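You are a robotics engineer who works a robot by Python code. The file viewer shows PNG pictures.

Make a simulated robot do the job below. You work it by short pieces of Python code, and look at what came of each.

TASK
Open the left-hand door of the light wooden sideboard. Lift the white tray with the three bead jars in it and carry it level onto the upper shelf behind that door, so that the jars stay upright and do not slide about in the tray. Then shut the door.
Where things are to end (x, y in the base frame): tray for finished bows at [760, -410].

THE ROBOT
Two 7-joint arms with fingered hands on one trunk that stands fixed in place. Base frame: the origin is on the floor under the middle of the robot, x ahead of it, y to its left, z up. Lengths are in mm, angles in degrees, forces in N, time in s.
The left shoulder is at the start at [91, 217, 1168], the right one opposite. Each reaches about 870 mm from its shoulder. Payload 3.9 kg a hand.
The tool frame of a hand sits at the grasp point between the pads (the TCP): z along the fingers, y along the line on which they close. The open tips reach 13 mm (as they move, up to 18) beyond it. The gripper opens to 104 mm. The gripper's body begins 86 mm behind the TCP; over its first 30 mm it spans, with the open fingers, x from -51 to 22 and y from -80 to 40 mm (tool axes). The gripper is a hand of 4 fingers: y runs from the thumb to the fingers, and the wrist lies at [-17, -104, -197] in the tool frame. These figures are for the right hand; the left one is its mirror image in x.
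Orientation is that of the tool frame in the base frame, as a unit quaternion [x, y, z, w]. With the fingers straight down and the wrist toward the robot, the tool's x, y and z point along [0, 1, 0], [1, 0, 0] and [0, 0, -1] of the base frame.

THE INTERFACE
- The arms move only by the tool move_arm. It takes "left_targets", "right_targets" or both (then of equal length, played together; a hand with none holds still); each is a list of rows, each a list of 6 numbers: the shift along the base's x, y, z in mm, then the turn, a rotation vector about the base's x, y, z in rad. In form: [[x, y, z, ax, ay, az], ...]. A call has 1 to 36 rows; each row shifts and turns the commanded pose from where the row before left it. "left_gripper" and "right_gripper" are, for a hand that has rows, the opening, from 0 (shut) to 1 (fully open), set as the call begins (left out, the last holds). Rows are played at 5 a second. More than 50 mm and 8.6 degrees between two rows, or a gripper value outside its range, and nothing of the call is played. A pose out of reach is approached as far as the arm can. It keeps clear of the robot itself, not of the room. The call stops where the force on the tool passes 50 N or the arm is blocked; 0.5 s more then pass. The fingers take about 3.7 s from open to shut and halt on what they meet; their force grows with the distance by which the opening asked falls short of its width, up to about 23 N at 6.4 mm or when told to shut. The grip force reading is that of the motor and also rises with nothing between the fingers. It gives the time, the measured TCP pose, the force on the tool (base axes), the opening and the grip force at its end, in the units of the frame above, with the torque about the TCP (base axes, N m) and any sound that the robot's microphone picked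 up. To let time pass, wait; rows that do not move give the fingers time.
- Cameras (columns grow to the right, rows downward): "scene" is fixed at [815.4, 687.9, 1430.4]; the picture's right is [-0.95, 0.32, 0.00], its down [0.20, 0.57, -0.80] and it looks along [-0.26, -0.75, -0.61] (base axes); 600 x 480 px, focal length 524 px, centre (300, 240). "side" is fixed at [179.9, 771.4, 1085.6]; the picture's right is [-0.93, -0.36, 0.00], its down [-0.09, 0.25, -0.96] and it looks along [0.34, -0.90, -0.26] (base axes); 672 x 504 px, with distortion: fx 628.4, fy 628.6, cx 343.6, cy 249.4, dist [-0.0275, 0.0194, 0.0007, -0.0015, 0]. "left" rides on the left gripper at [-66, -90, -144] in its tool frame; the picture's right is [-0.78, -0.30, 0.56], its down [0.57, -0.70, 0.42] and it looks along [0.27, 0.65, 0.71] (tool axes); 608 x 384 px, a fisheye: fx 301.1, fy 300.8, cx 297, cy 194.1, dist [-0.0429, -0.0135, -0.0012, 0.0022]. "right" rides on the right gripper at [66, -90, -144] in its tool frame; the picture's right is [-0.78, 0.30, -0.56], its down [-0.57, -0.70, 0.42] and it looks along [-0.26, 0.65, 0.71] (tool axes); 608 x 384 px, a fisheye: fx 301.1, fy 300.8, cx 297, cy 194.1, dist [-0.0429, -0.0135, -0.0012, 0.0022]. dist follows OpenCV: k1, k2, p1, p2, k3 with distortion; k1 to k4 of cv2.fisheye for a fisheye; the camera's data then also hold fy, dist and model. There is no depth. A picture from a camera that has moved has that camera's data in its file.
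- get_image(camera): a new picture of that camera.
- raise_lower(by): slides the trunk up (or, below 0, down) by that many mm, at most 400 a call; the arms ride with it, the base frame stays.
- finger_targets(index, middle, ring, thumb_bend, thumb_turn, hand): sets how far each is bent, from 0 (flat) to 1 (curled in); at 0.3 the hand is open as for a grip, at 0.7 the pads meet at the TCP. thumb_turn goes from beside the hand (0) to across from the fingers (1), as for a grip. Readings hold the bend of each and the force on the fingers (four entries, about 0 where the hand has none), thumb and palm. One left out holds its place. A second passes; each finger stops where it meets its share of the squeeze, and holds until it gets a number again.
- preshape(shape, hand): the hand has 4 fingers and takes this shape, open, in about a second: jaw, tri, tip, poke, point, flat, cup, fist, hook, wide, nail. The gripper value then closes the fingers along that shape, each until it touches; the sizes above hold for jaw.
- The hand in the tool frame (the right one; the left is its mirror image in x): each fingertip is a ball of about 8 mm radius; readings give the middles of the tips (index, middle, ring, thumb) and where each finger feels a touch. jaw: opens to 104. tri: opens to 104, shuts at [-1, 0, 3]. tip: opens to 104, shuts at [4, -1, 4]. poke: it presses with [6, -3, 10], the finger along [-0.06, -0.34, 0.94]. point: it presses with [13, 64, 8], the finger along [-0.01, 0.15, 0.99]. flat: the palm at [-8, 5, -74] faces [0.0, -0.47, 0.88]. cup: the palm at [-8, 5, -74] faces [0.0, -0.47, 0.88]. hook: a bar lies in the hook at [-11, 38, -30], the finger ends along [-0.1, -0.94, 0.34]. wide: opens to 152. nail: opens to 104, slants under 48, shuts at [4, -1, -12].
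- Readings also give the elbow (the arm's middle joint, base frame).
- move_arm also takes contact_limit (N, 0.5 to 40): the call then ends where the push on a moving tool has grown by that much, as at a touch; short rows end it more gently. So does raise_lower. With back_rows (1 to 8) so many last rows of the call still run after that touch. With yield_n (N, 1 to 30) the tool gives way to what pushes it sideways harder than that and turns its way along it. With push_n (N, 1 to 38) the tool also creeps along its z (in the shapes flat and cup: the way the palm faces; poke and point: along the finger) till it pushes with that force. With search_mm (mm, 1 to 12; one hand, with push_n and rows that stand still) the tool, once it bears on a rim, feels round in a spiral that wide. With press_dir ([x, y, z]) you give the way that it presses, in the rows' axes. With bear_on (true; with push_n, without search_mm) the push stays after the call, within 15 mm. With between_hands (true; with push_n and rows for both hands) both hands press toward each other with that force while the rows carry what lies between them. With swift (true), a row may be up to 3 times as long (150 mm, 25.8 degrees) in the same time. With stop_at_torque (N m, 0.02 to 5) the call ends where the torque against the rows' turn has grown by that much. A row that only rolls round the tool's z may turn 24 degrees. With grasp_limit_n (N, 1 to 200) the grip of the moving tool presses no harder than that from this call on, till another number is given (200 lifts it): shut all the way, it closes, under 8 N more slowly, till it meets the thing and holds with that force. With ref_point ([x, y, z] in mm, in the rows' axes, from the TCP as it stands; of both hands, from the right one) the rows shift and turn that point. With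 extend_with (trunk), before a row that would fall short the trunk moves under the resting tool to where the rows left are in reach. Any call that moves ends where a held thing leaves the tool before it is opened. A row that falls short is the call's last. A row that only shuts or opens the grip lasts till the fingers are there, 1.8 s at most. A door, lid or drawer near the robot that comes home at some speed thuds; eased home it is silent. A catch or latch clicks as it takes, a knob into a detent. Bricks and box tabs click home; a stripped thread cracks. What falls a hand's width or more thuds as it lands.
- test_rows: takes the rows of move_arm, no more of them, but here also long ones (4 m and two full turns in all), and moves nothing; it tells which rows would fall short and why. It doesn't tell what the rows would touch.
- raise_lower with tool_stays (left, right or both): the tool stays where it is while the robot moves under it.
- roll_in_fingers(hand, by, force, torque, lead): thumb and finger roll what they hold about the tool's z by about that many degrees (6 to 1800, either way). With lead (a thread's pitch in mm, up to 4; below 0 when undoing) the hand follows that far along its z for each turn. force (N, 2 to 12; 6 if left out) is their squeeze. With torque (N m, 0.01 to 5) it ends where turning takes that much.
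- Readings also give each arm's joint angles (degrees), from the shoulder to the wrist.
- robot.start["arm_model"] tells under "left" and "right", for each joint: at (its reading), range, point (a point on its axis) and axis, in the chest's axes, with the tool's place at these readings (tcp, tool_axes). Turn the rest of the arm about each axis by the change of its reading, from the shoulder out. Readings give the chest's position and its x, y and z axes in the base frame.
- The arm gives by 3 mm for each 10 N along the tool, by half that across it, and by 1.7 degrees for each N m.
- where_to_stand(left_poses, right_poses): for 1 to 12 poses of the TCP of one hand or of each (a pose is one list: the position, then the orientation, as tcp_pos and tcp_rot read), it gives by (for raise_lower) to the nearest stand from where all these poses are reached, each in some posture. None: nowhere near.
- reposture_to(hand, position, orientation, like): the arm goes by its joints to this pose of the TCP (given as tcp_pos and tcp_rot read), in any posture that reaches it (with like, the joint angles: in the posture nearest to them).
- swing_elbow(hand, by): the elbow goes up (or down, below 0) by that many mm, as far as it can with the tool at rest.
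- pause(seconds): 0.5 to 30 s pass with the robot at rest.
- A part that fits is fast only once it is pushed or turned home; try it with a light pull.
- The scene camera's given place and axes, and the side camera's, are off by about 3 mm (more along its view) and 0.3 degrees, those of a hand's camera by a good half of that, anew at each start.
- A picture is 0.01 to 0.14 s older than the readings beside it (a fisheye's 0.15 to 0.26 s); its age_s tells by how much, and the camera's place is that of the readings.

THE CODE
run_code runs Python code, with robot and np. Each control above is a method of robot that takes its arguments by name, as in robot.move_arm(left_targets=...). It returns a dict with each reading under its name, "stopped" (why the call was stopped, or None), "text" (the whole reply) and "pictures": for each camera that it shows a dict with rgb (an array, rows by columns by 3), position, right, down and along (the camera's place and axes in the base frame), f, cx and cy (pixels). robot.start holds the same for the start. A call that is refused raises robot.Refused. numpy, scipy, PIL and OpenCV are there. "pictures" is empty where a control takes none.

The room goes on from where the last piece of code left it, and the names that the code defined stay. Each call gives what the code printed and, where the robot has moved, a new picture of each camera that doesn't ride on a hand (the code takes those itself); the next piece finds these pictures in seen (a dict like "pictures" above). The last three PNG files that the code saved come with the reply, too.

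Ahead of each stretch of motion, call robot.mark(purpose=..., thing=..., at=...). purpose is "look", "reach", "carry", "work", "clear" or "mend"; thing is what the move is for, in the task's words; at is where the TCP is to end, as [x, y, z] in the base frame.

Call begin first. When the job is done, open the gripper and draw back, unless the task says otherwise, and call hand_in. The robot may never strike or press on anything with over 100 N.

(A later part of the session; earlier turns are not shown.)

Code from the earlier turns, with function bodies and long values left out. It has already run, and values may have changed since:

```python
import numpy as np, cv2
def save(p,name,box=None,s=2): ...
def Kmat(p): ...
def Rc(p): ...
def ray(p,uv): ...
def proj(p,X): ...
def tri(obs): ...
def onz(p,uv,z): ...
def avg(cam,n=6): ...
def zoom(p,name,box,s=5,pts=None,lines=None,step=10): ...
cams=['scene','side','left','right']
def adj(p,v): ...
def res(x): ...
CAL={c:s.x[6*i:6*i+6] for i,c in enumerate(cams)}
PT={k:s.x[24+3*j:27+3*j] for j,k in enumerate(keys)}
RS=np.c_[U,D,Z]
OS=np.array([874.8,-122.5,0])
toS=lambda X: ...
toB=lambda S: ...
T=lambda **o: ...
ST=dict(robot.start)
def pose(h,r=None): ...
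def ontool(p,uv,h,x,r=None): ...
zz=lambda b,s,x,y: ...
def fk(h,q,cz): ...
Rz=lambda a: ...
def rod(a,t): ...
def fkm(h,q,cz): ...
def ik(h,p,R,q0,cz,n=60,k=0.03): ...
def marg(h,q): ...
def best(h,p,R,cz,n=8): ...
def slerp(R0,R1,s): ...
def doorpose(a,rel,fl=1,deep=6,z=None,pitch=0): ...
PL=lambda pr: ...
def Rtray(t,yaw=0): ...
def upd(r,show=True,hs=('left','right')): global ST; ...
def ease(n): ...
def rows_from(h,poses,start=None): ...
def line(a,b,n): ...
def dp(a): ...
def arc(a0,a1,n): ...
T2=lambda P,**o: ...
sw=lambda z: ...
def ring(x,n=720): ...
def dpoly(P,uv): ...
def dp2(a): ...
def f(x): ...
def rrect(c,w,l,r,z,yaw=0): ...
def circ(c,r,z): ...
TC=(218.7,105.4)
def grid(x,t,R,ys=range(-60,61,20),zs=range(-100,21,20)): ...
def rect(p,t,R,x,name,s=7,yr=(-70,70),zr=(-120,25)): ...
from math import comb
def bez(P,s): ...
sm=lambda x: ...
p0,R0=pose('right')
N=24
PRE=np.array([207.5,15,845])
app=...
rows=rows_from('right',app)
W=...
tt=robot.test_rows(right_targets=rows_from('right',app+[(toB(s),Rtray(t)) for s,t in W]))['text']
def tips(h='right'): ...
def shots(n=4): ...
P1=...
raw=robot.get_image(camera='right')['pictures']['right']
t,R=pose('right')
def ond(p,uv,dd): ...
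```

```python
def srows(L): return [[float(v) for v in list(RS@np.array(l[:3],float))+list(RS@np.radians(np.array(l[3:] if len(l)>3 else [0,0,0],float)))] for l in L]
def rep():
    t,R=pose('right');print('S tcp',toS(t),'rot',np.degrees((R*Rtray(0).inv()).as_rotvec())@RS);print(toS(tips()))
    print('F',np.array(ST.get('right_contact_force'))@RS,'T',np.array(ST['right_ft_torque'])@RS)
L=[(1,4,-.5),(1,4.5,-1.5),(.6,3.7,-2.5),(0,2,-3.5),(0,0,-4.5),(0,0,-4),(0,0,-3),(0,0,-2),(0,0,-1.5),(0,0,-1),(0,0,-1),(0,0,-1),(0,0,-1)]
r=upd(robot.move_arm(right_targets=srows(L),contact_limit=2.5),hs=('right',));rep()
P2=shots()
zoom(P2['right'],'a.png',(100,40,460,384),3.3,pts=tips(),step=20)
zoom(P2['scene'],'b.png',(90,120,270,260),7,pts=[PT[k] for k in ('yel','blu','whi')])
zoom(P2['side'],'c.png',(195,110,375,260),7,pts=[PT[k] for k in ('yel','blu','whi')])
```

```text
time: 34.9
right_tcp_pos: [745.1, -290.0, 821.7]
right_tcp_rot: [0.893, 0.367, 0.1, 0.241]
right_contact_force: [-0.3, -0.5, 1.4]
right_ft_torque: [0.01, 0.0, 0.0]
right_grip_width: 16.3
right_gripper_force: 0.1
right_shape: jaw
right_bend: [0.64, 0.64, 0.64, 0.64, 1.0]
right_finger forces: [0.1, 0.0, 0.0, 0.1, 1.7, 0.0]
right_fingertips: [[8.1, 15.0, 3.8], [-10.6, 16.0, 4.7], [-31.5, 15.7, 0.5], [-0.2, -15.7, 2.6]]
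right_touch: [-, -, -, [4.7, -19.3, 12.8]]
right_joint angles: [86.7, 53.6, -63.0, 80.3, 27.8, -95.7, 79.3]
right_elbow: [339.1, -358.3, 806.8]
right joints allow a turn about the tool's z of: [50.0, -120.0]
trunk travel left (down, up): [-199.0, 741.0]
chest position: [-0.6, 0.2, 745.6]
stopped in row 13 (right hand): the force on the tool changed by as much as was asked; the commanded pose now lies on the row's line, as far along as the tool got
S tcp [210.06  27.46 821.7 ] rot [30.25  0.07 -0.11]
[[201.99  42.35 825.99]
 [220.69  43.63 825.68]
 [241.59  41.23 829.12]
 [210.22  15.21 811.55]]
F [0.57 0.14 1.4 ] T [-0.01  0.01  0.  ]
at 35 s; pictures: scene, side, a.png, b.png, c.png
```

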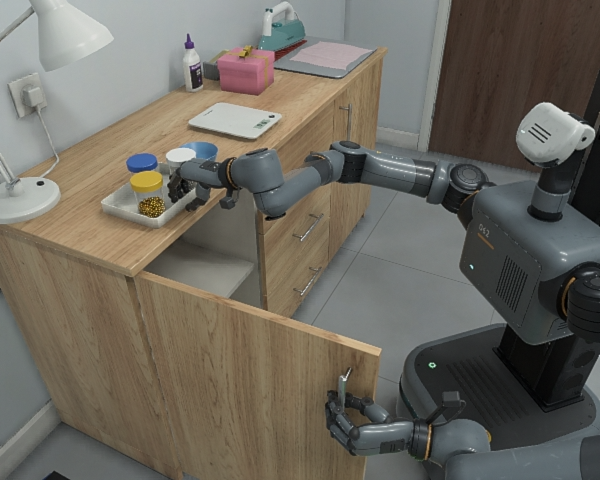

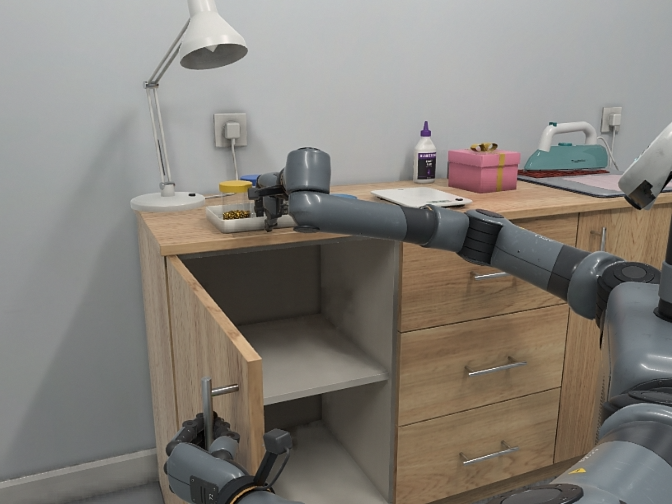

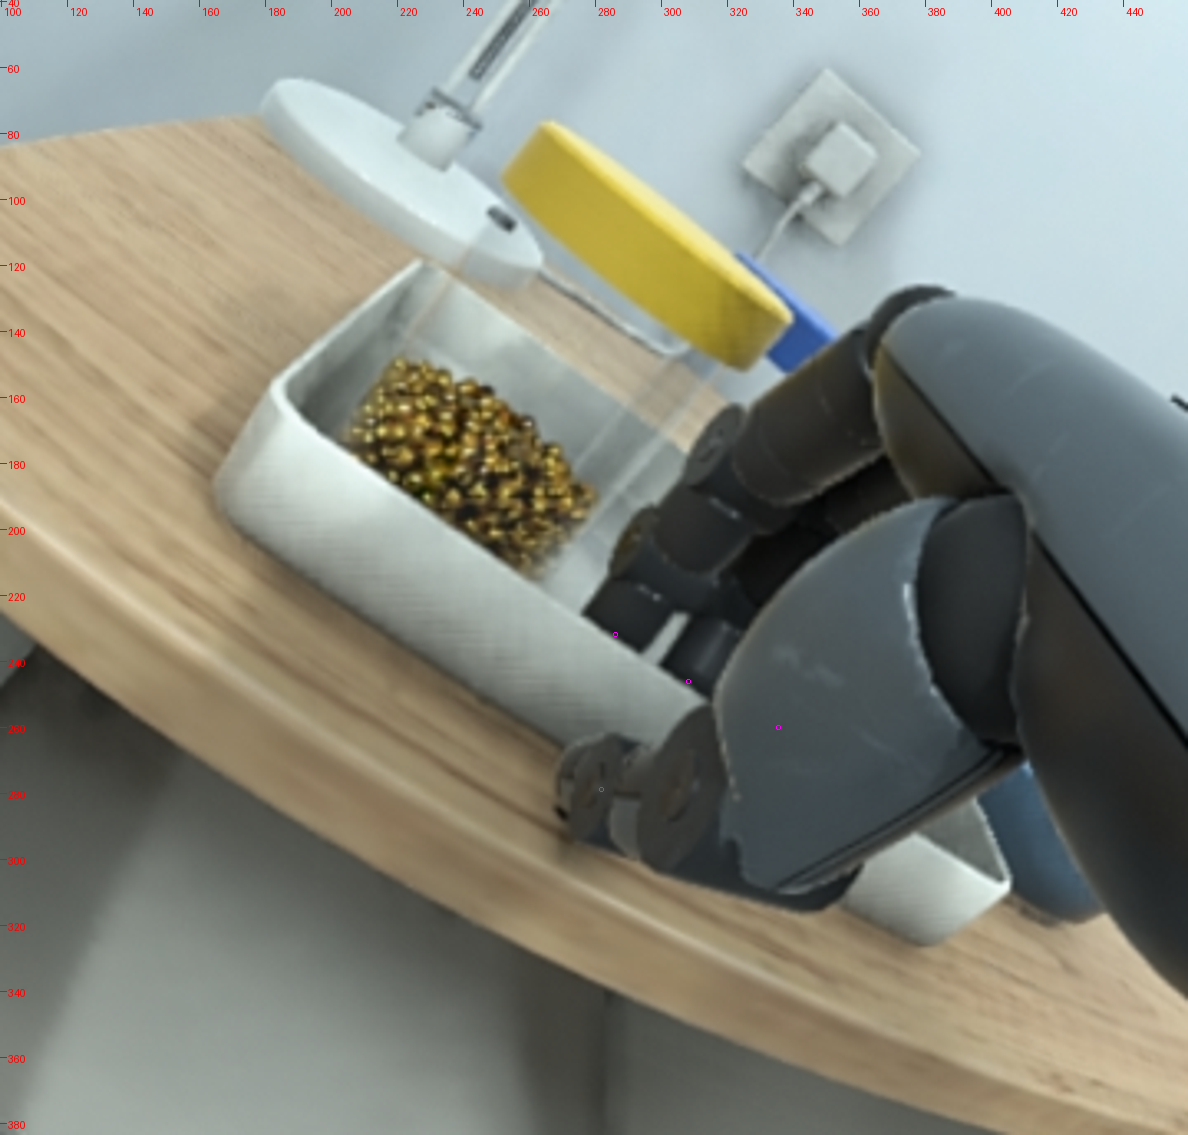

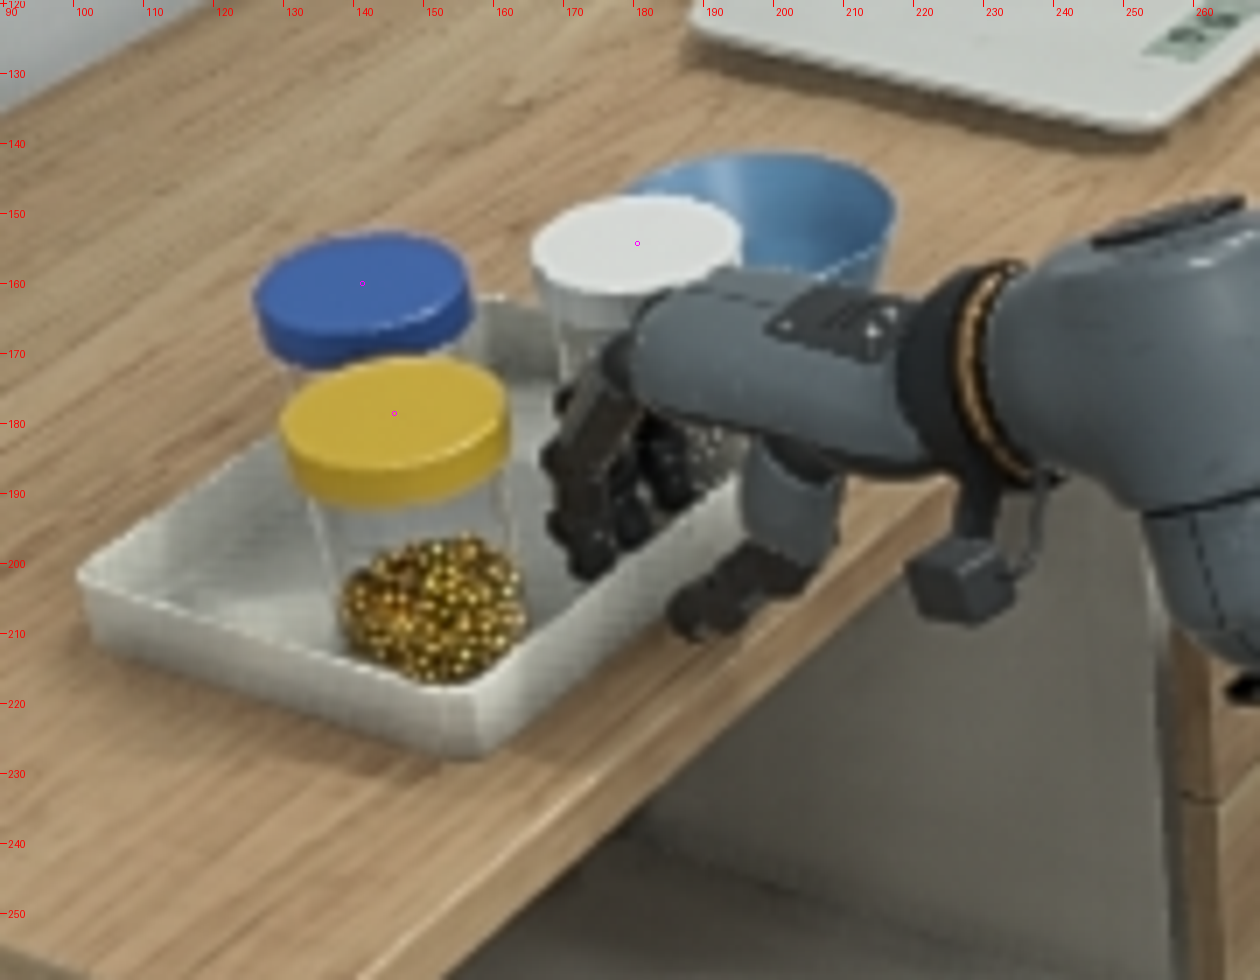

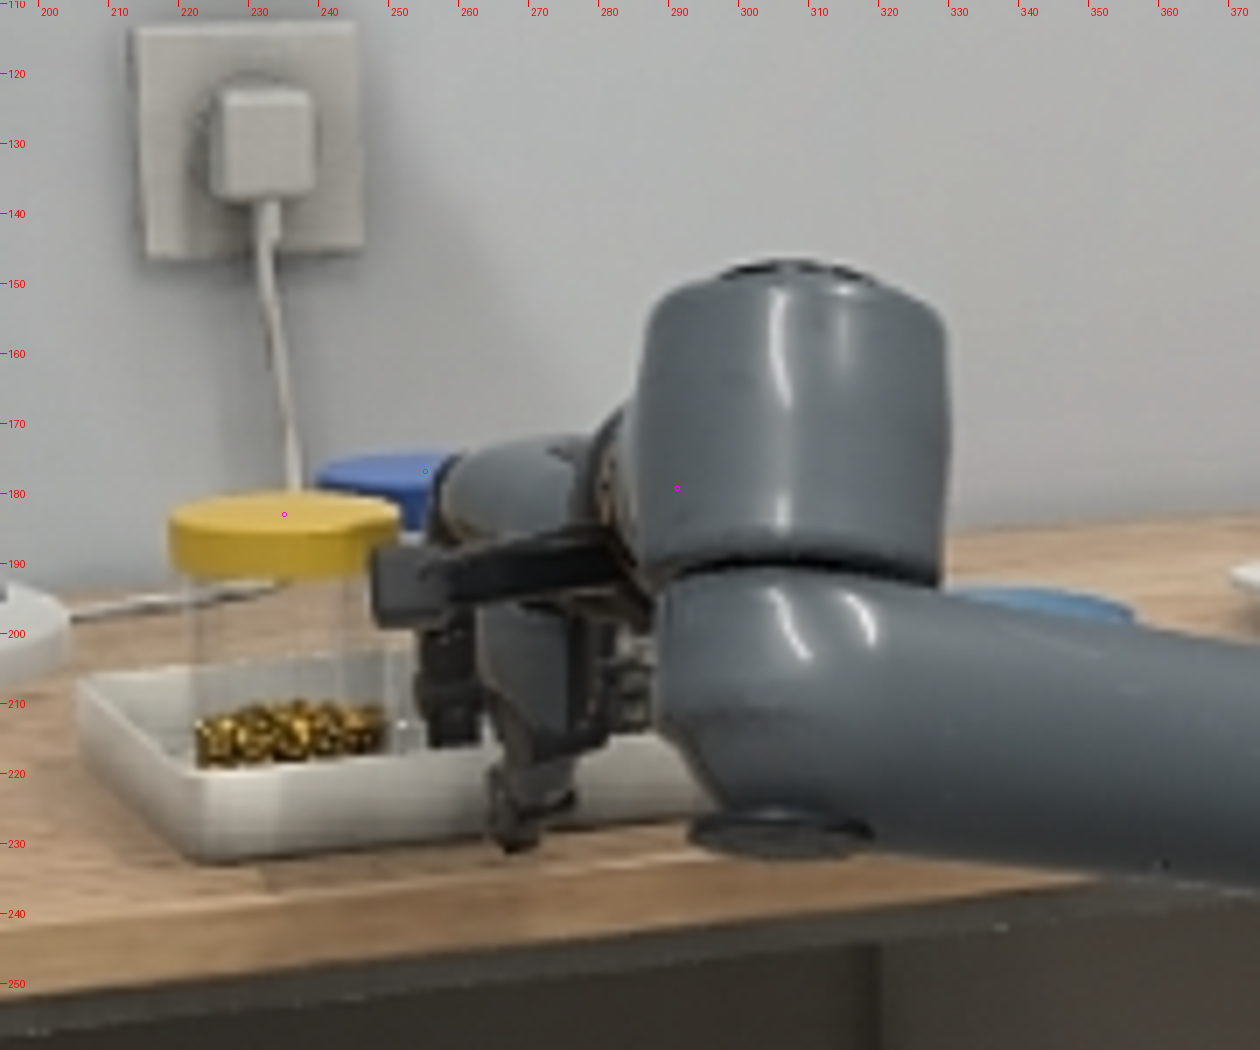

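```python
r=upd(robot.move_arm(right_targets=srows([(0,.6,-1.2),(0,.4,-1.2),(0,0,-1.0),(0,0,0),(0,0,0),(0,0,0),(0,0,0)]),right_gripper=0.0,grasp_limit_n=8),hs=('right',));rep()
def look(n=4):
    global PN
    PN=shots(n)
    zoom(PN['right'],'a.png',(100,40,460,384),3.3,pts=tips(),step=20)
    zoom(PN['scene'],'b.png',(90,120,270,260),7,pts=[PT[k] for k in ('yel','blu','whi')])
    zoom(PN['side'],'c.png',(195,110,375,260),7,pts=[PT[k] for k in ('yel','blu','whi')])
look();P3=PN
```

```text
time: 36.6
right_tcp_pos: [747.0, -292.1, 817.6]
right_tcp_rot: [0.893, 0.367, 0.099, 0.24]
right_contact_force: [-0.1, -0.1, -0.2]
right_mean force: [0.25, 0.31, 0.32]
right_ft_torque: [0.03, 0.07, 0.03]
right_grip_width: 2.3
right_gripper_force: 8.2
right_shape: jaw
right_bend: [0.7, 0.69, 0.68, 0.69, 1.0]
right_finger forces: [3.3, 2.5, 1.7, 0.1, 7.4, 0.0]
right_fingertips: [[7.2, 8.6, 2.4], [-10.7, 7.8, 4.5], [-29.9, 10.9, -0.2], [-0.2, -9.2, 3.3]]
right_touch: [[7.0, 2.7, 1.7], [-11.0, 2.6, 0.9], [-30.1, 4.6, -3.0], [-0.3, -3.0, 5.9]]
right_joint angles: [86.4, 53.6, -63.0, 80.3, 27.8, -95.4, 79.4]
right_elbow: [338.1, -362.9, 807.4]
right joints allow a turn about the tool's z of: [50.0, -120.0]
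trunk travel left (down, up): [-199.0, 741.0]
chest position: [-0.5, 0.2, 745.6]
S tcp [210.19  30.29 817.6 ] rot [30.1   0.01 -0.11]
[[203.01  38.95 819.84]
 [220.91  39.28 817.61]
 [240.11  39.56 823.22]
 [210.37  23.99 810.13]]
F [ 0.14  0.   -0.2 ] T [-0.07 -0.03  0.03]
at 37 s; pictures: scene, side, a.png, b.png, c.png
```

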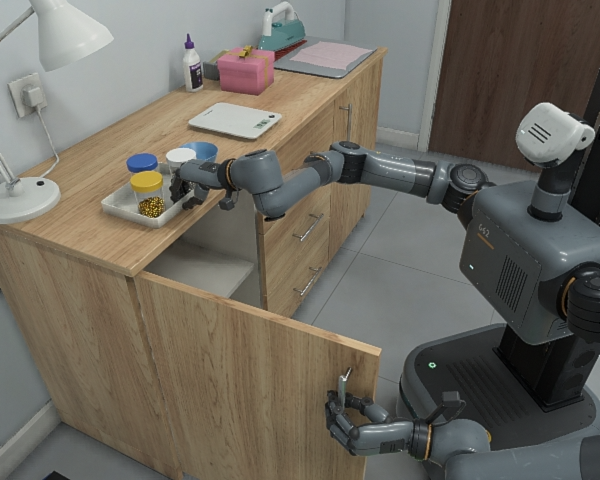

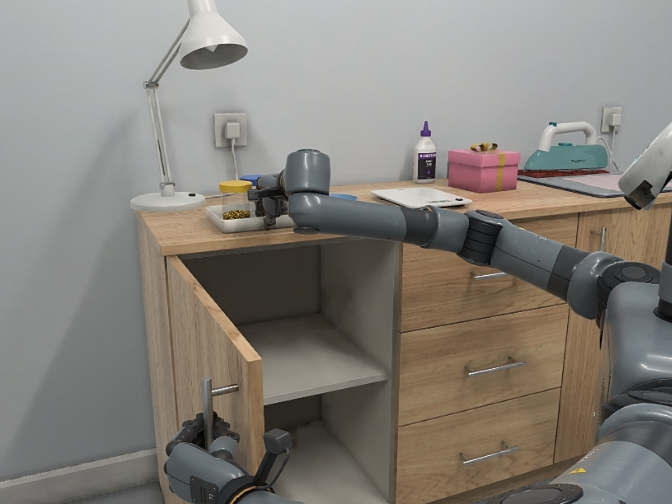

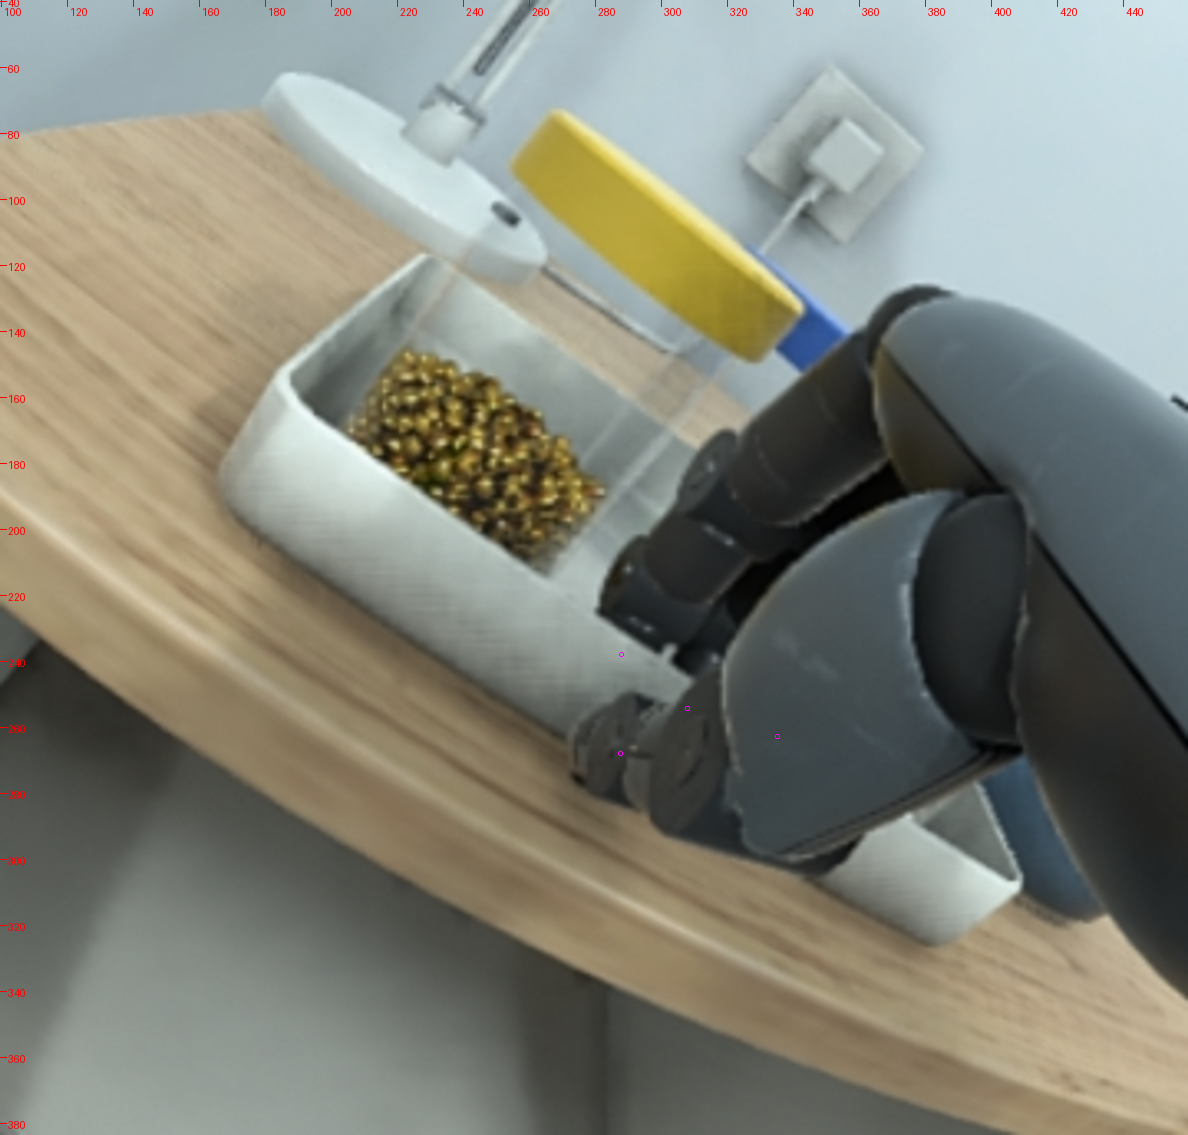

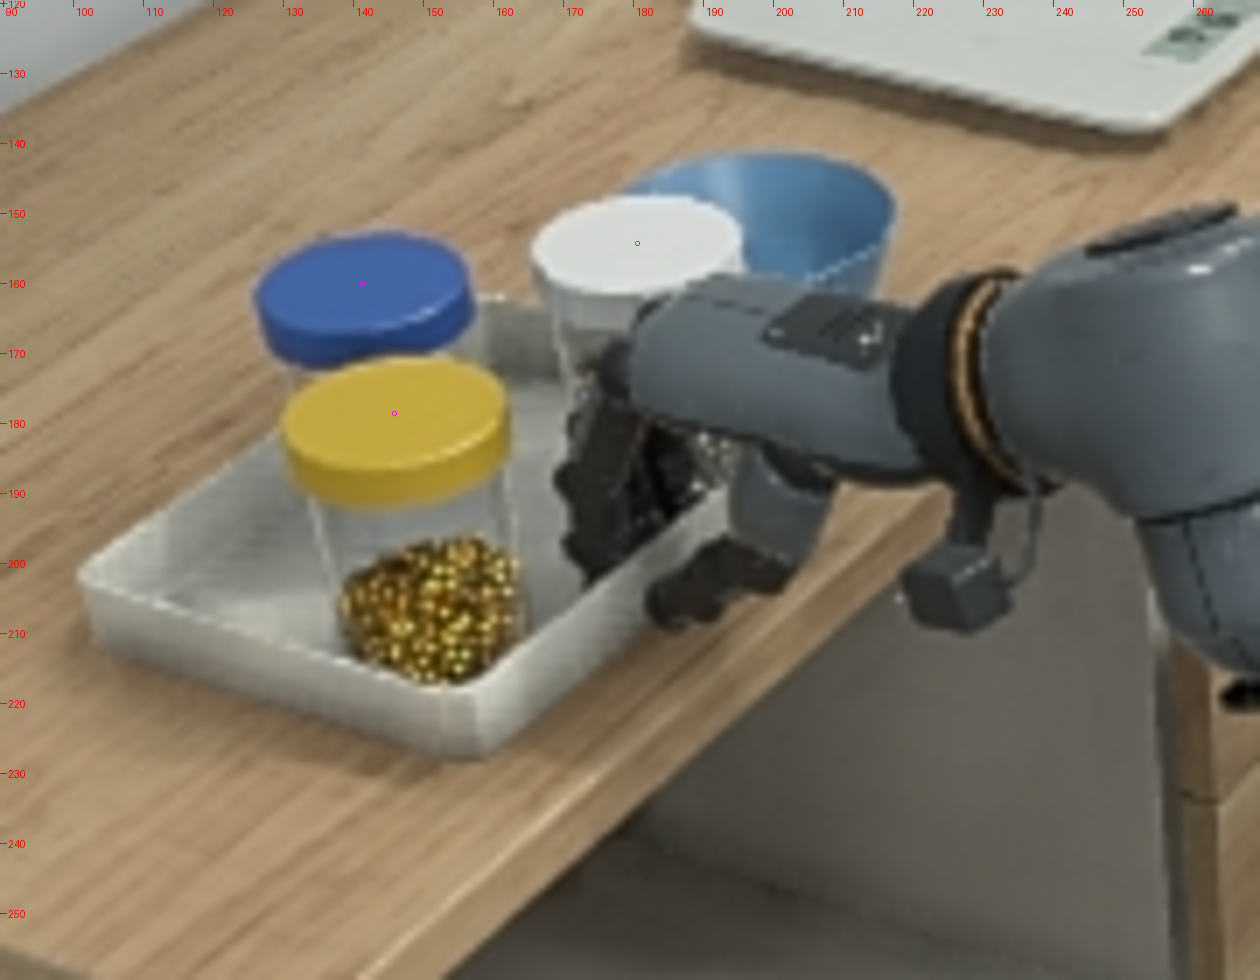

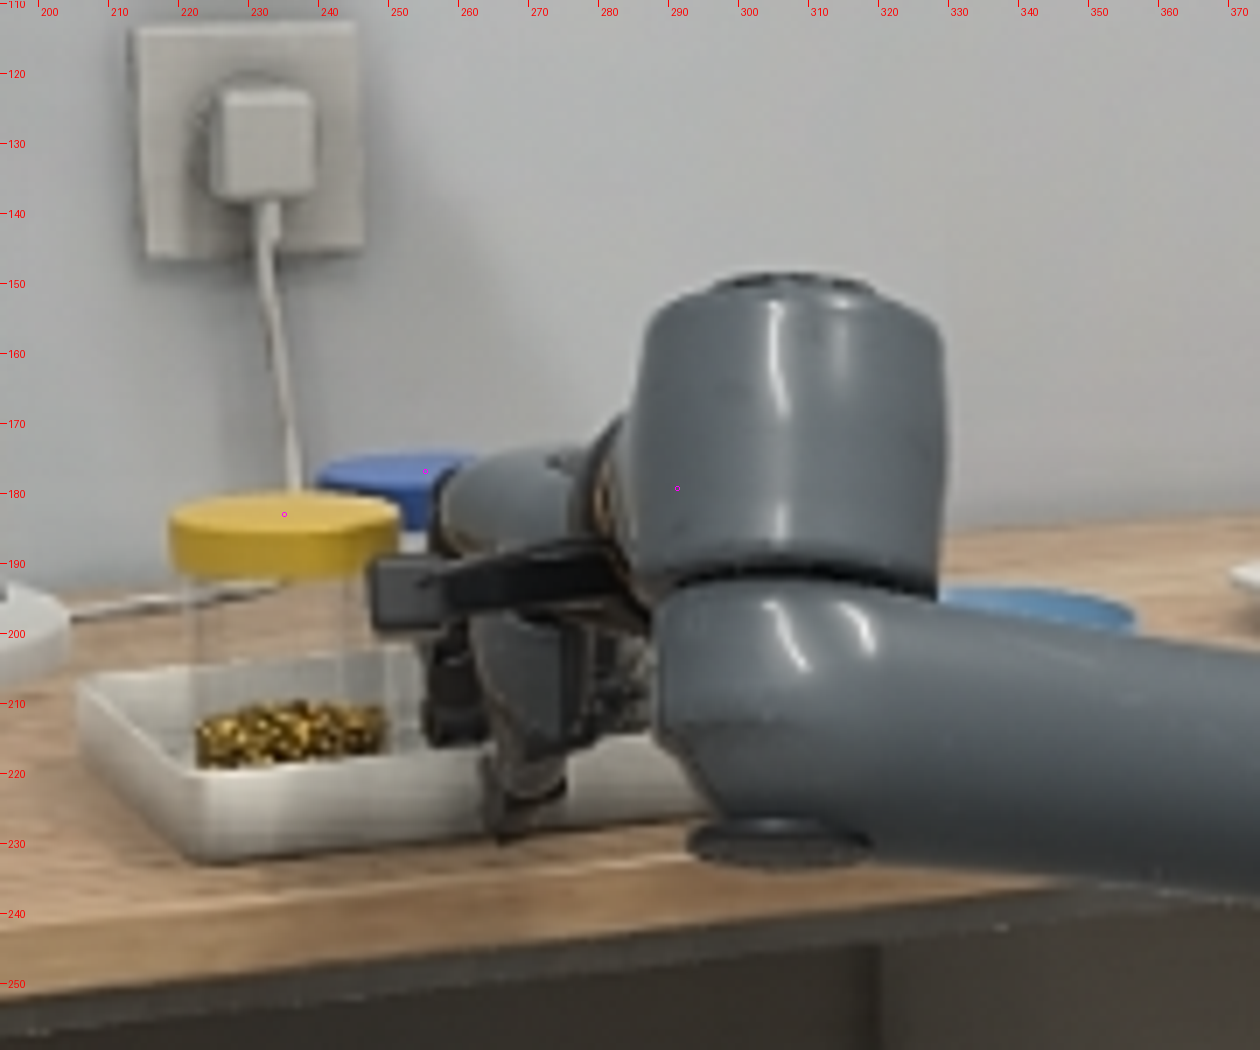

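```python
robot.mark(purpose='carry',thing='white tray with the three bead jars',at=toB((275,55,448)).tolist())
r=upd(robot.move_arm(right_targets=srows([(0,0,0),(0,0,.5),(0,0,1.2),(0,0,1.5),(0,0,1.0),(0,0,0),(0,0,0),(0,0,0),(0,0,0)]),right_gripper=0.0,grasp_limit_n=14),hs=('right',));rep()
look();P4=PN
```

```text
time: 38.4
right_tcp_pos: [746.9, -291.8, 822.4]
right_tcp_rot: [0.894, 0.367, 0.099, 0.238]
right_contact_force: [-0.7, -0.2, -2.5]
right_mean force: [0.2, -0.07, -2.6]
right_ft_torque: [0.1, 0.07, 0.01]
right_grip_width: 0.3
right_gripper_force: 14.1
right_shape: jaw
right_bend: [0.7, 0.7, 0.69, 0.7, 1.0]
right_finger forces: [7.1, 3.9, 1.5, 0.0, 12.6, 0.0]
right_fingertips: [[6.7, 7.6, 3.7], [-10.7, 7.8, 4.5], [-30.2, 10.0, -0.1], [-0.2, -7.7, 2.6]]
right_touch: [[7.9, 5.3, -0.7], [-11.0, 2.9, 1.7], [-30.0, 5.1, -3.3], [0.4, -3.1, 5.6]]
right_joint angles: [86.8, 53.4, -62.8, 79.8, 28.1, -95.4, 78.8]
right_elbow: [341.8, -360.9, 807.5]
right joints allow a turn about the tool's z of: [50.0, -120.0]
trunk travel left (down, up): [-199.0, 741.0]
chest position: [-0.3, 0.1, 745.6]
S tcp [210.05  30.01 822.4 ] rot [29.87  0.1  -0.16]
[[203.37  38.46 822.99]
 [220.77  38.99 822.36]
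 [240.28  38.56 827.4 ]
 [210.22  24.62 816.31]]
F [ 0.64 -0.35 -2.5 ] T [-0.12  0.02  0.01]
at 38 s; pictures: scene, side, a.png, b.png, c.png
```

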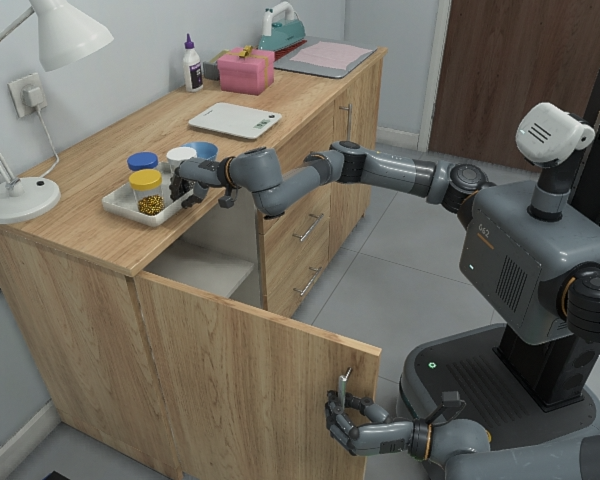

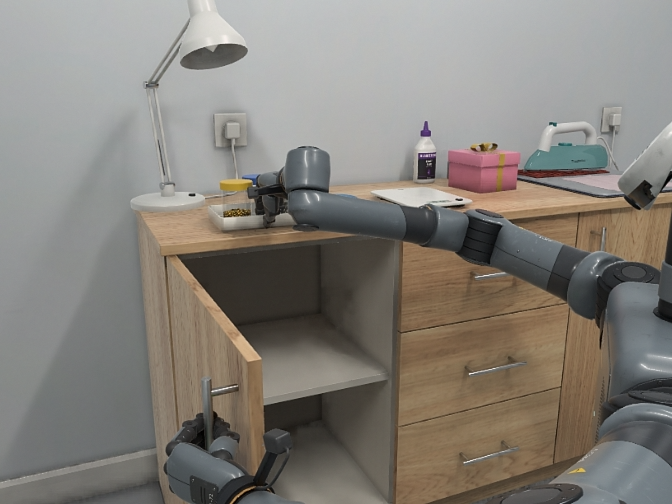

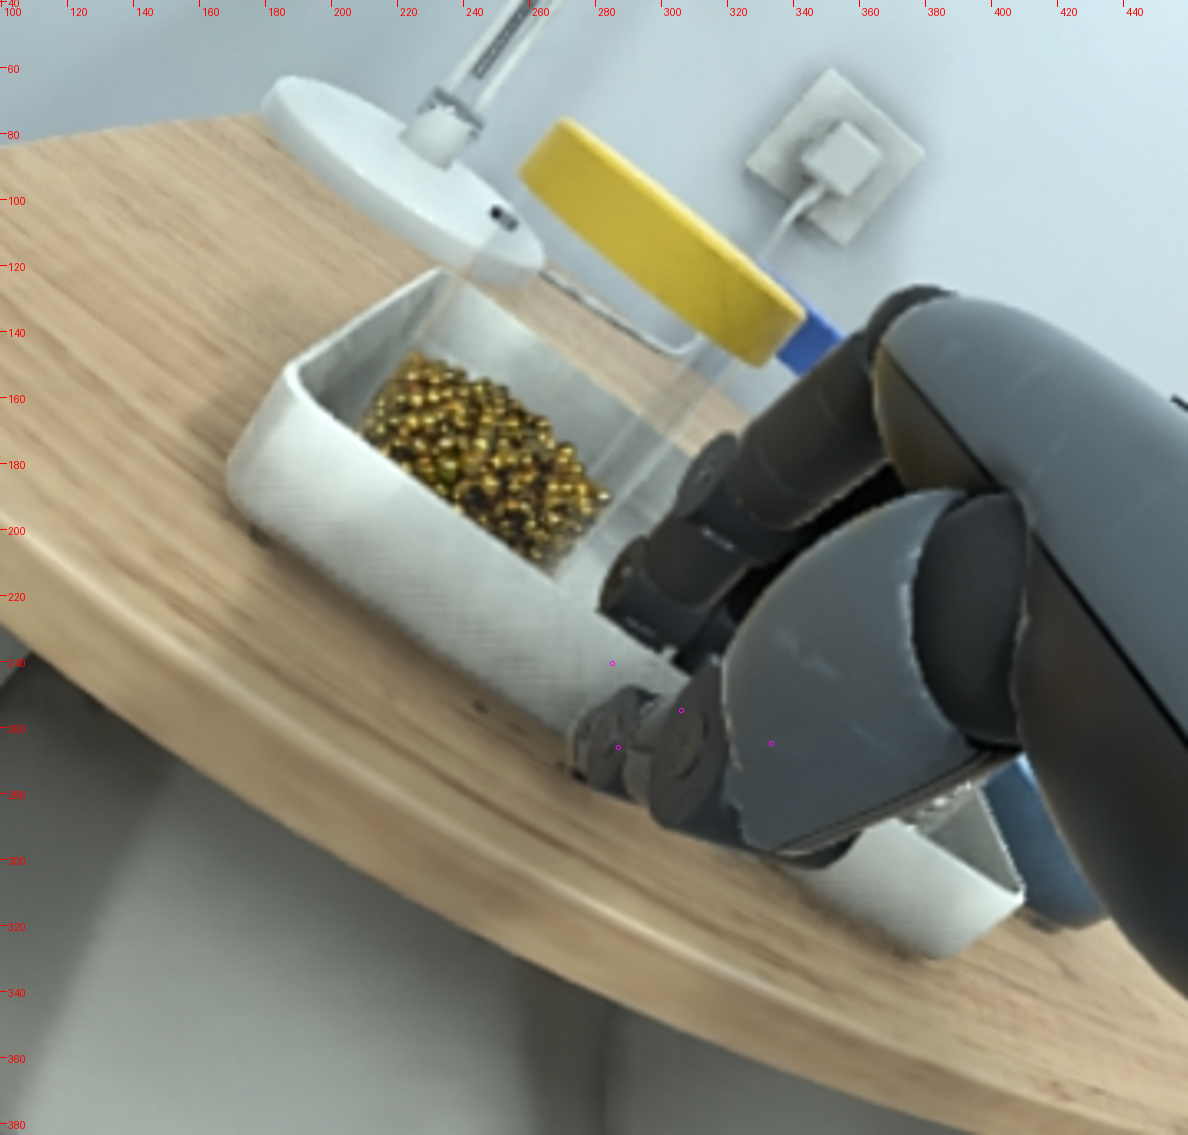

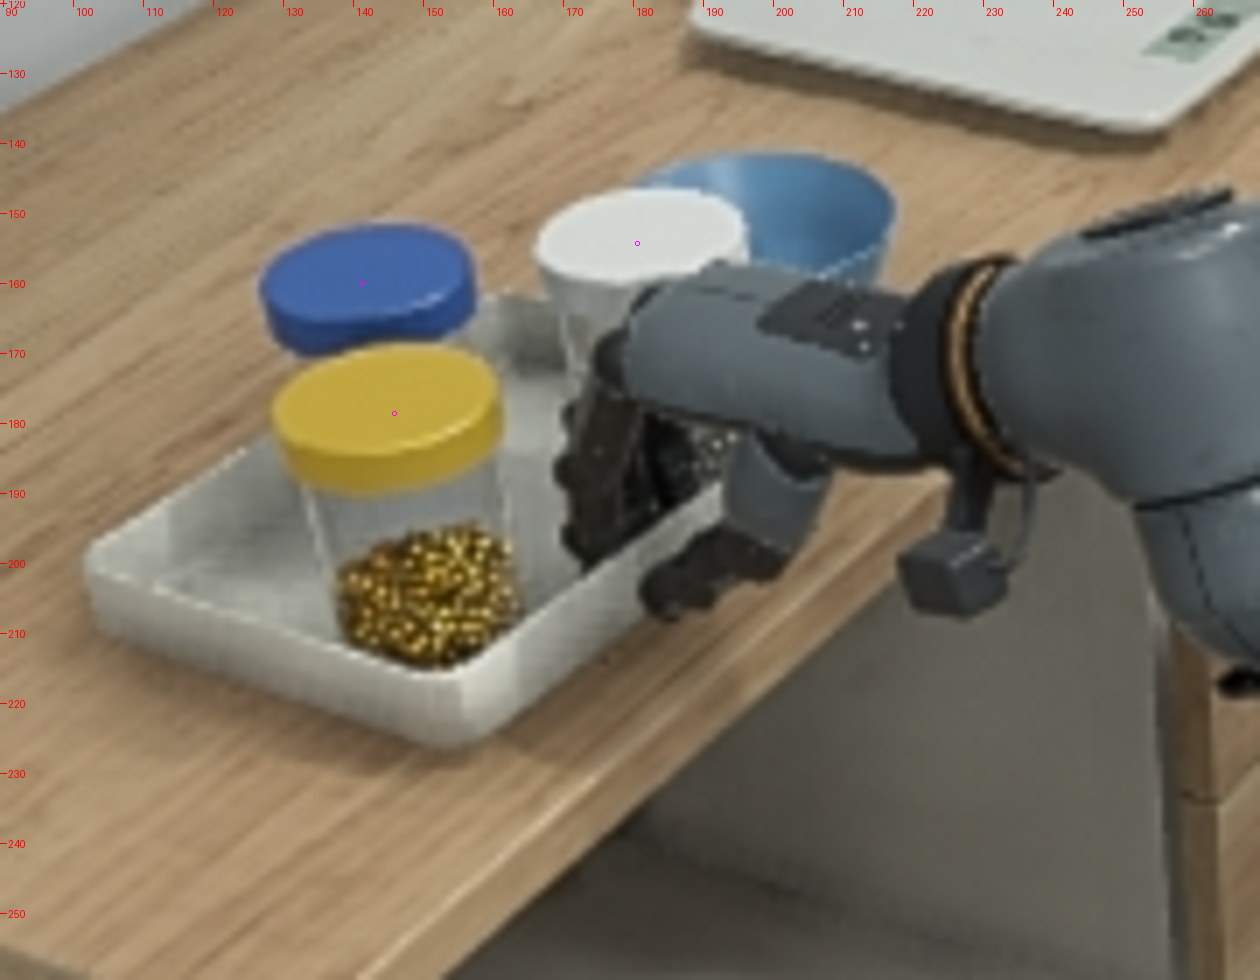

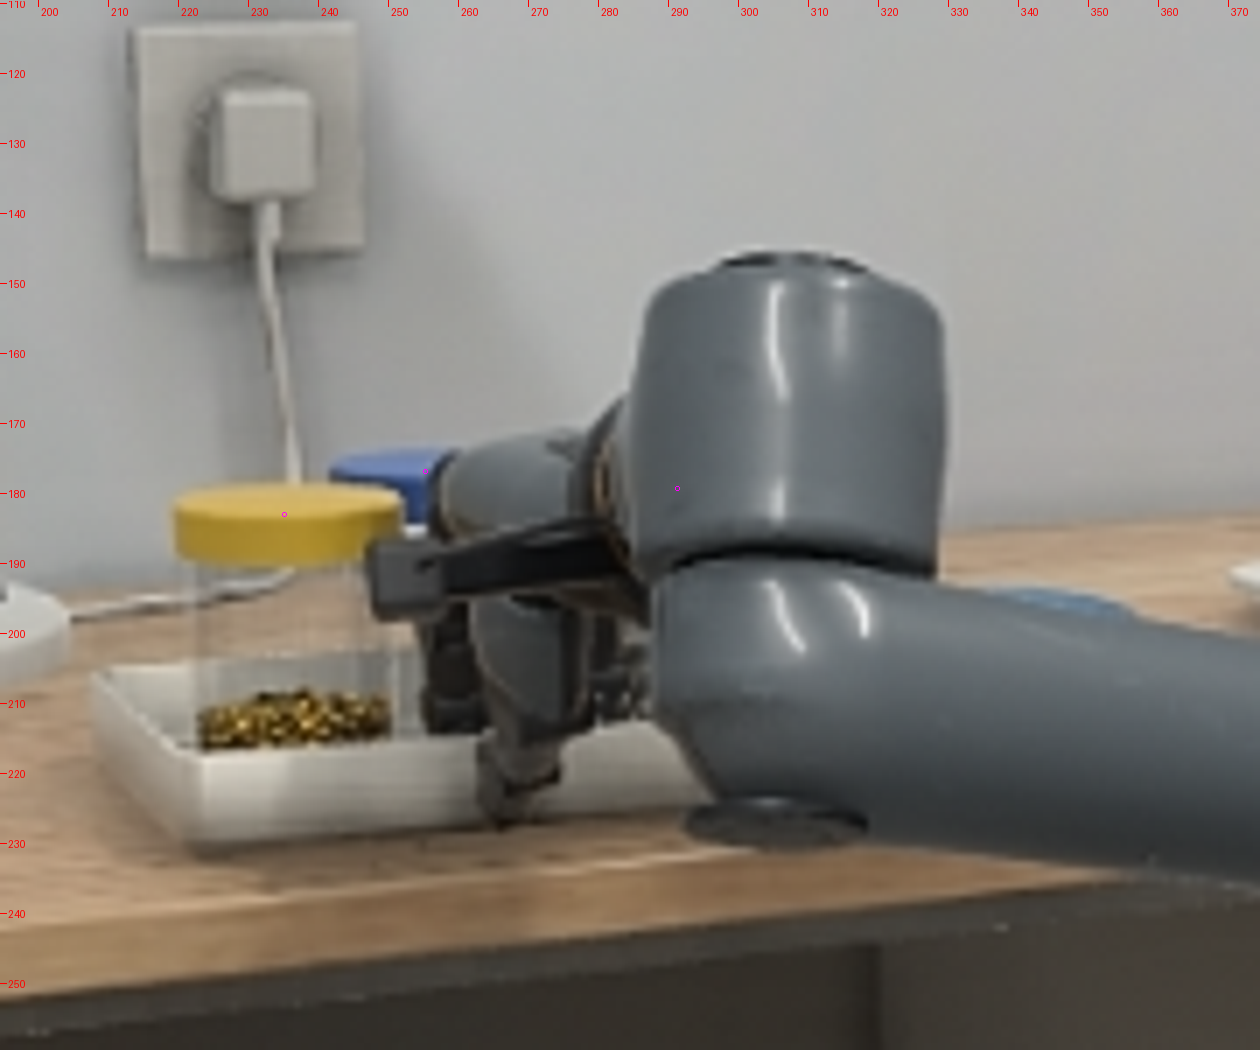

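```python
dz=np.diff(np.r_[0,ease(8)])*12
r=upd(robot.move_arm(right_targets=srows([(0,0,0)]+[(0,0,z) for z in dz]+[(0,0,0)]*3),right_gripper=0.0,grasp_limit_n=200),hs=('right',));rep()
look();P5=PN
```

```text
time: 41.6
right_tcp_pos: [746.4, -291.4, 835.5]
right_tcp_rot: [0.893, 0.368, 0.1, 0.24]
right_contact_force: [-0.4, 0.2, -3.4]
right_mean force: [-0.22, 0.0, -2.91]
right_ft_torque: [0.14, 0.06, -0.01]
right_grip_width: 0.2
right_gripper_force: 23.3
right_shape: jaw
right_bend: [0.7, 0.7, 0.7, 0.7, 1.0]
right_finger forces: [13.7, 6.8, 2.1, 0.0, 22.5, 0.1]
right_fingertips: [[6.7, 7.6, 3.7], [-10.8, 7.2, 4.0], [-30.2, 9.3, 0.3], [0.5, -7.2, 1.8]]
right_touch: [[8.5, 4.5, -1.0], [-11.2, 2.8, 1.0], [-29.8, 4.0, -2.9], [-0.1, -2.0, 4.7]]
right_joint angles: [88.1, 53.0, -62.4, 78.6, 28.2, -95.8, 77.5]
right_elbow: [340.8, -357.8, 812.3]
right joints allow a turn about the tool's z of: [50.0, -120.0]
trunk travel left (down, up): [-199.0, 741.0]
chest position: [-0.3, 0.1, 745.6]
S tcp [210.12  29.37 835.5 ] rot [30.13  0.12 -0.01]
[[203.42  37.8  836.13]
 [220.92  37.61 835.63]
 [240.33  37.58 839.85]
 [209.61  24.05 830.33]]
F [ 0.14 -0.42 -3.4 ] T [-0.14  0.06 -0.01]
at 42 s; pictures: scene, side, a.png, b.png, c.png
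```

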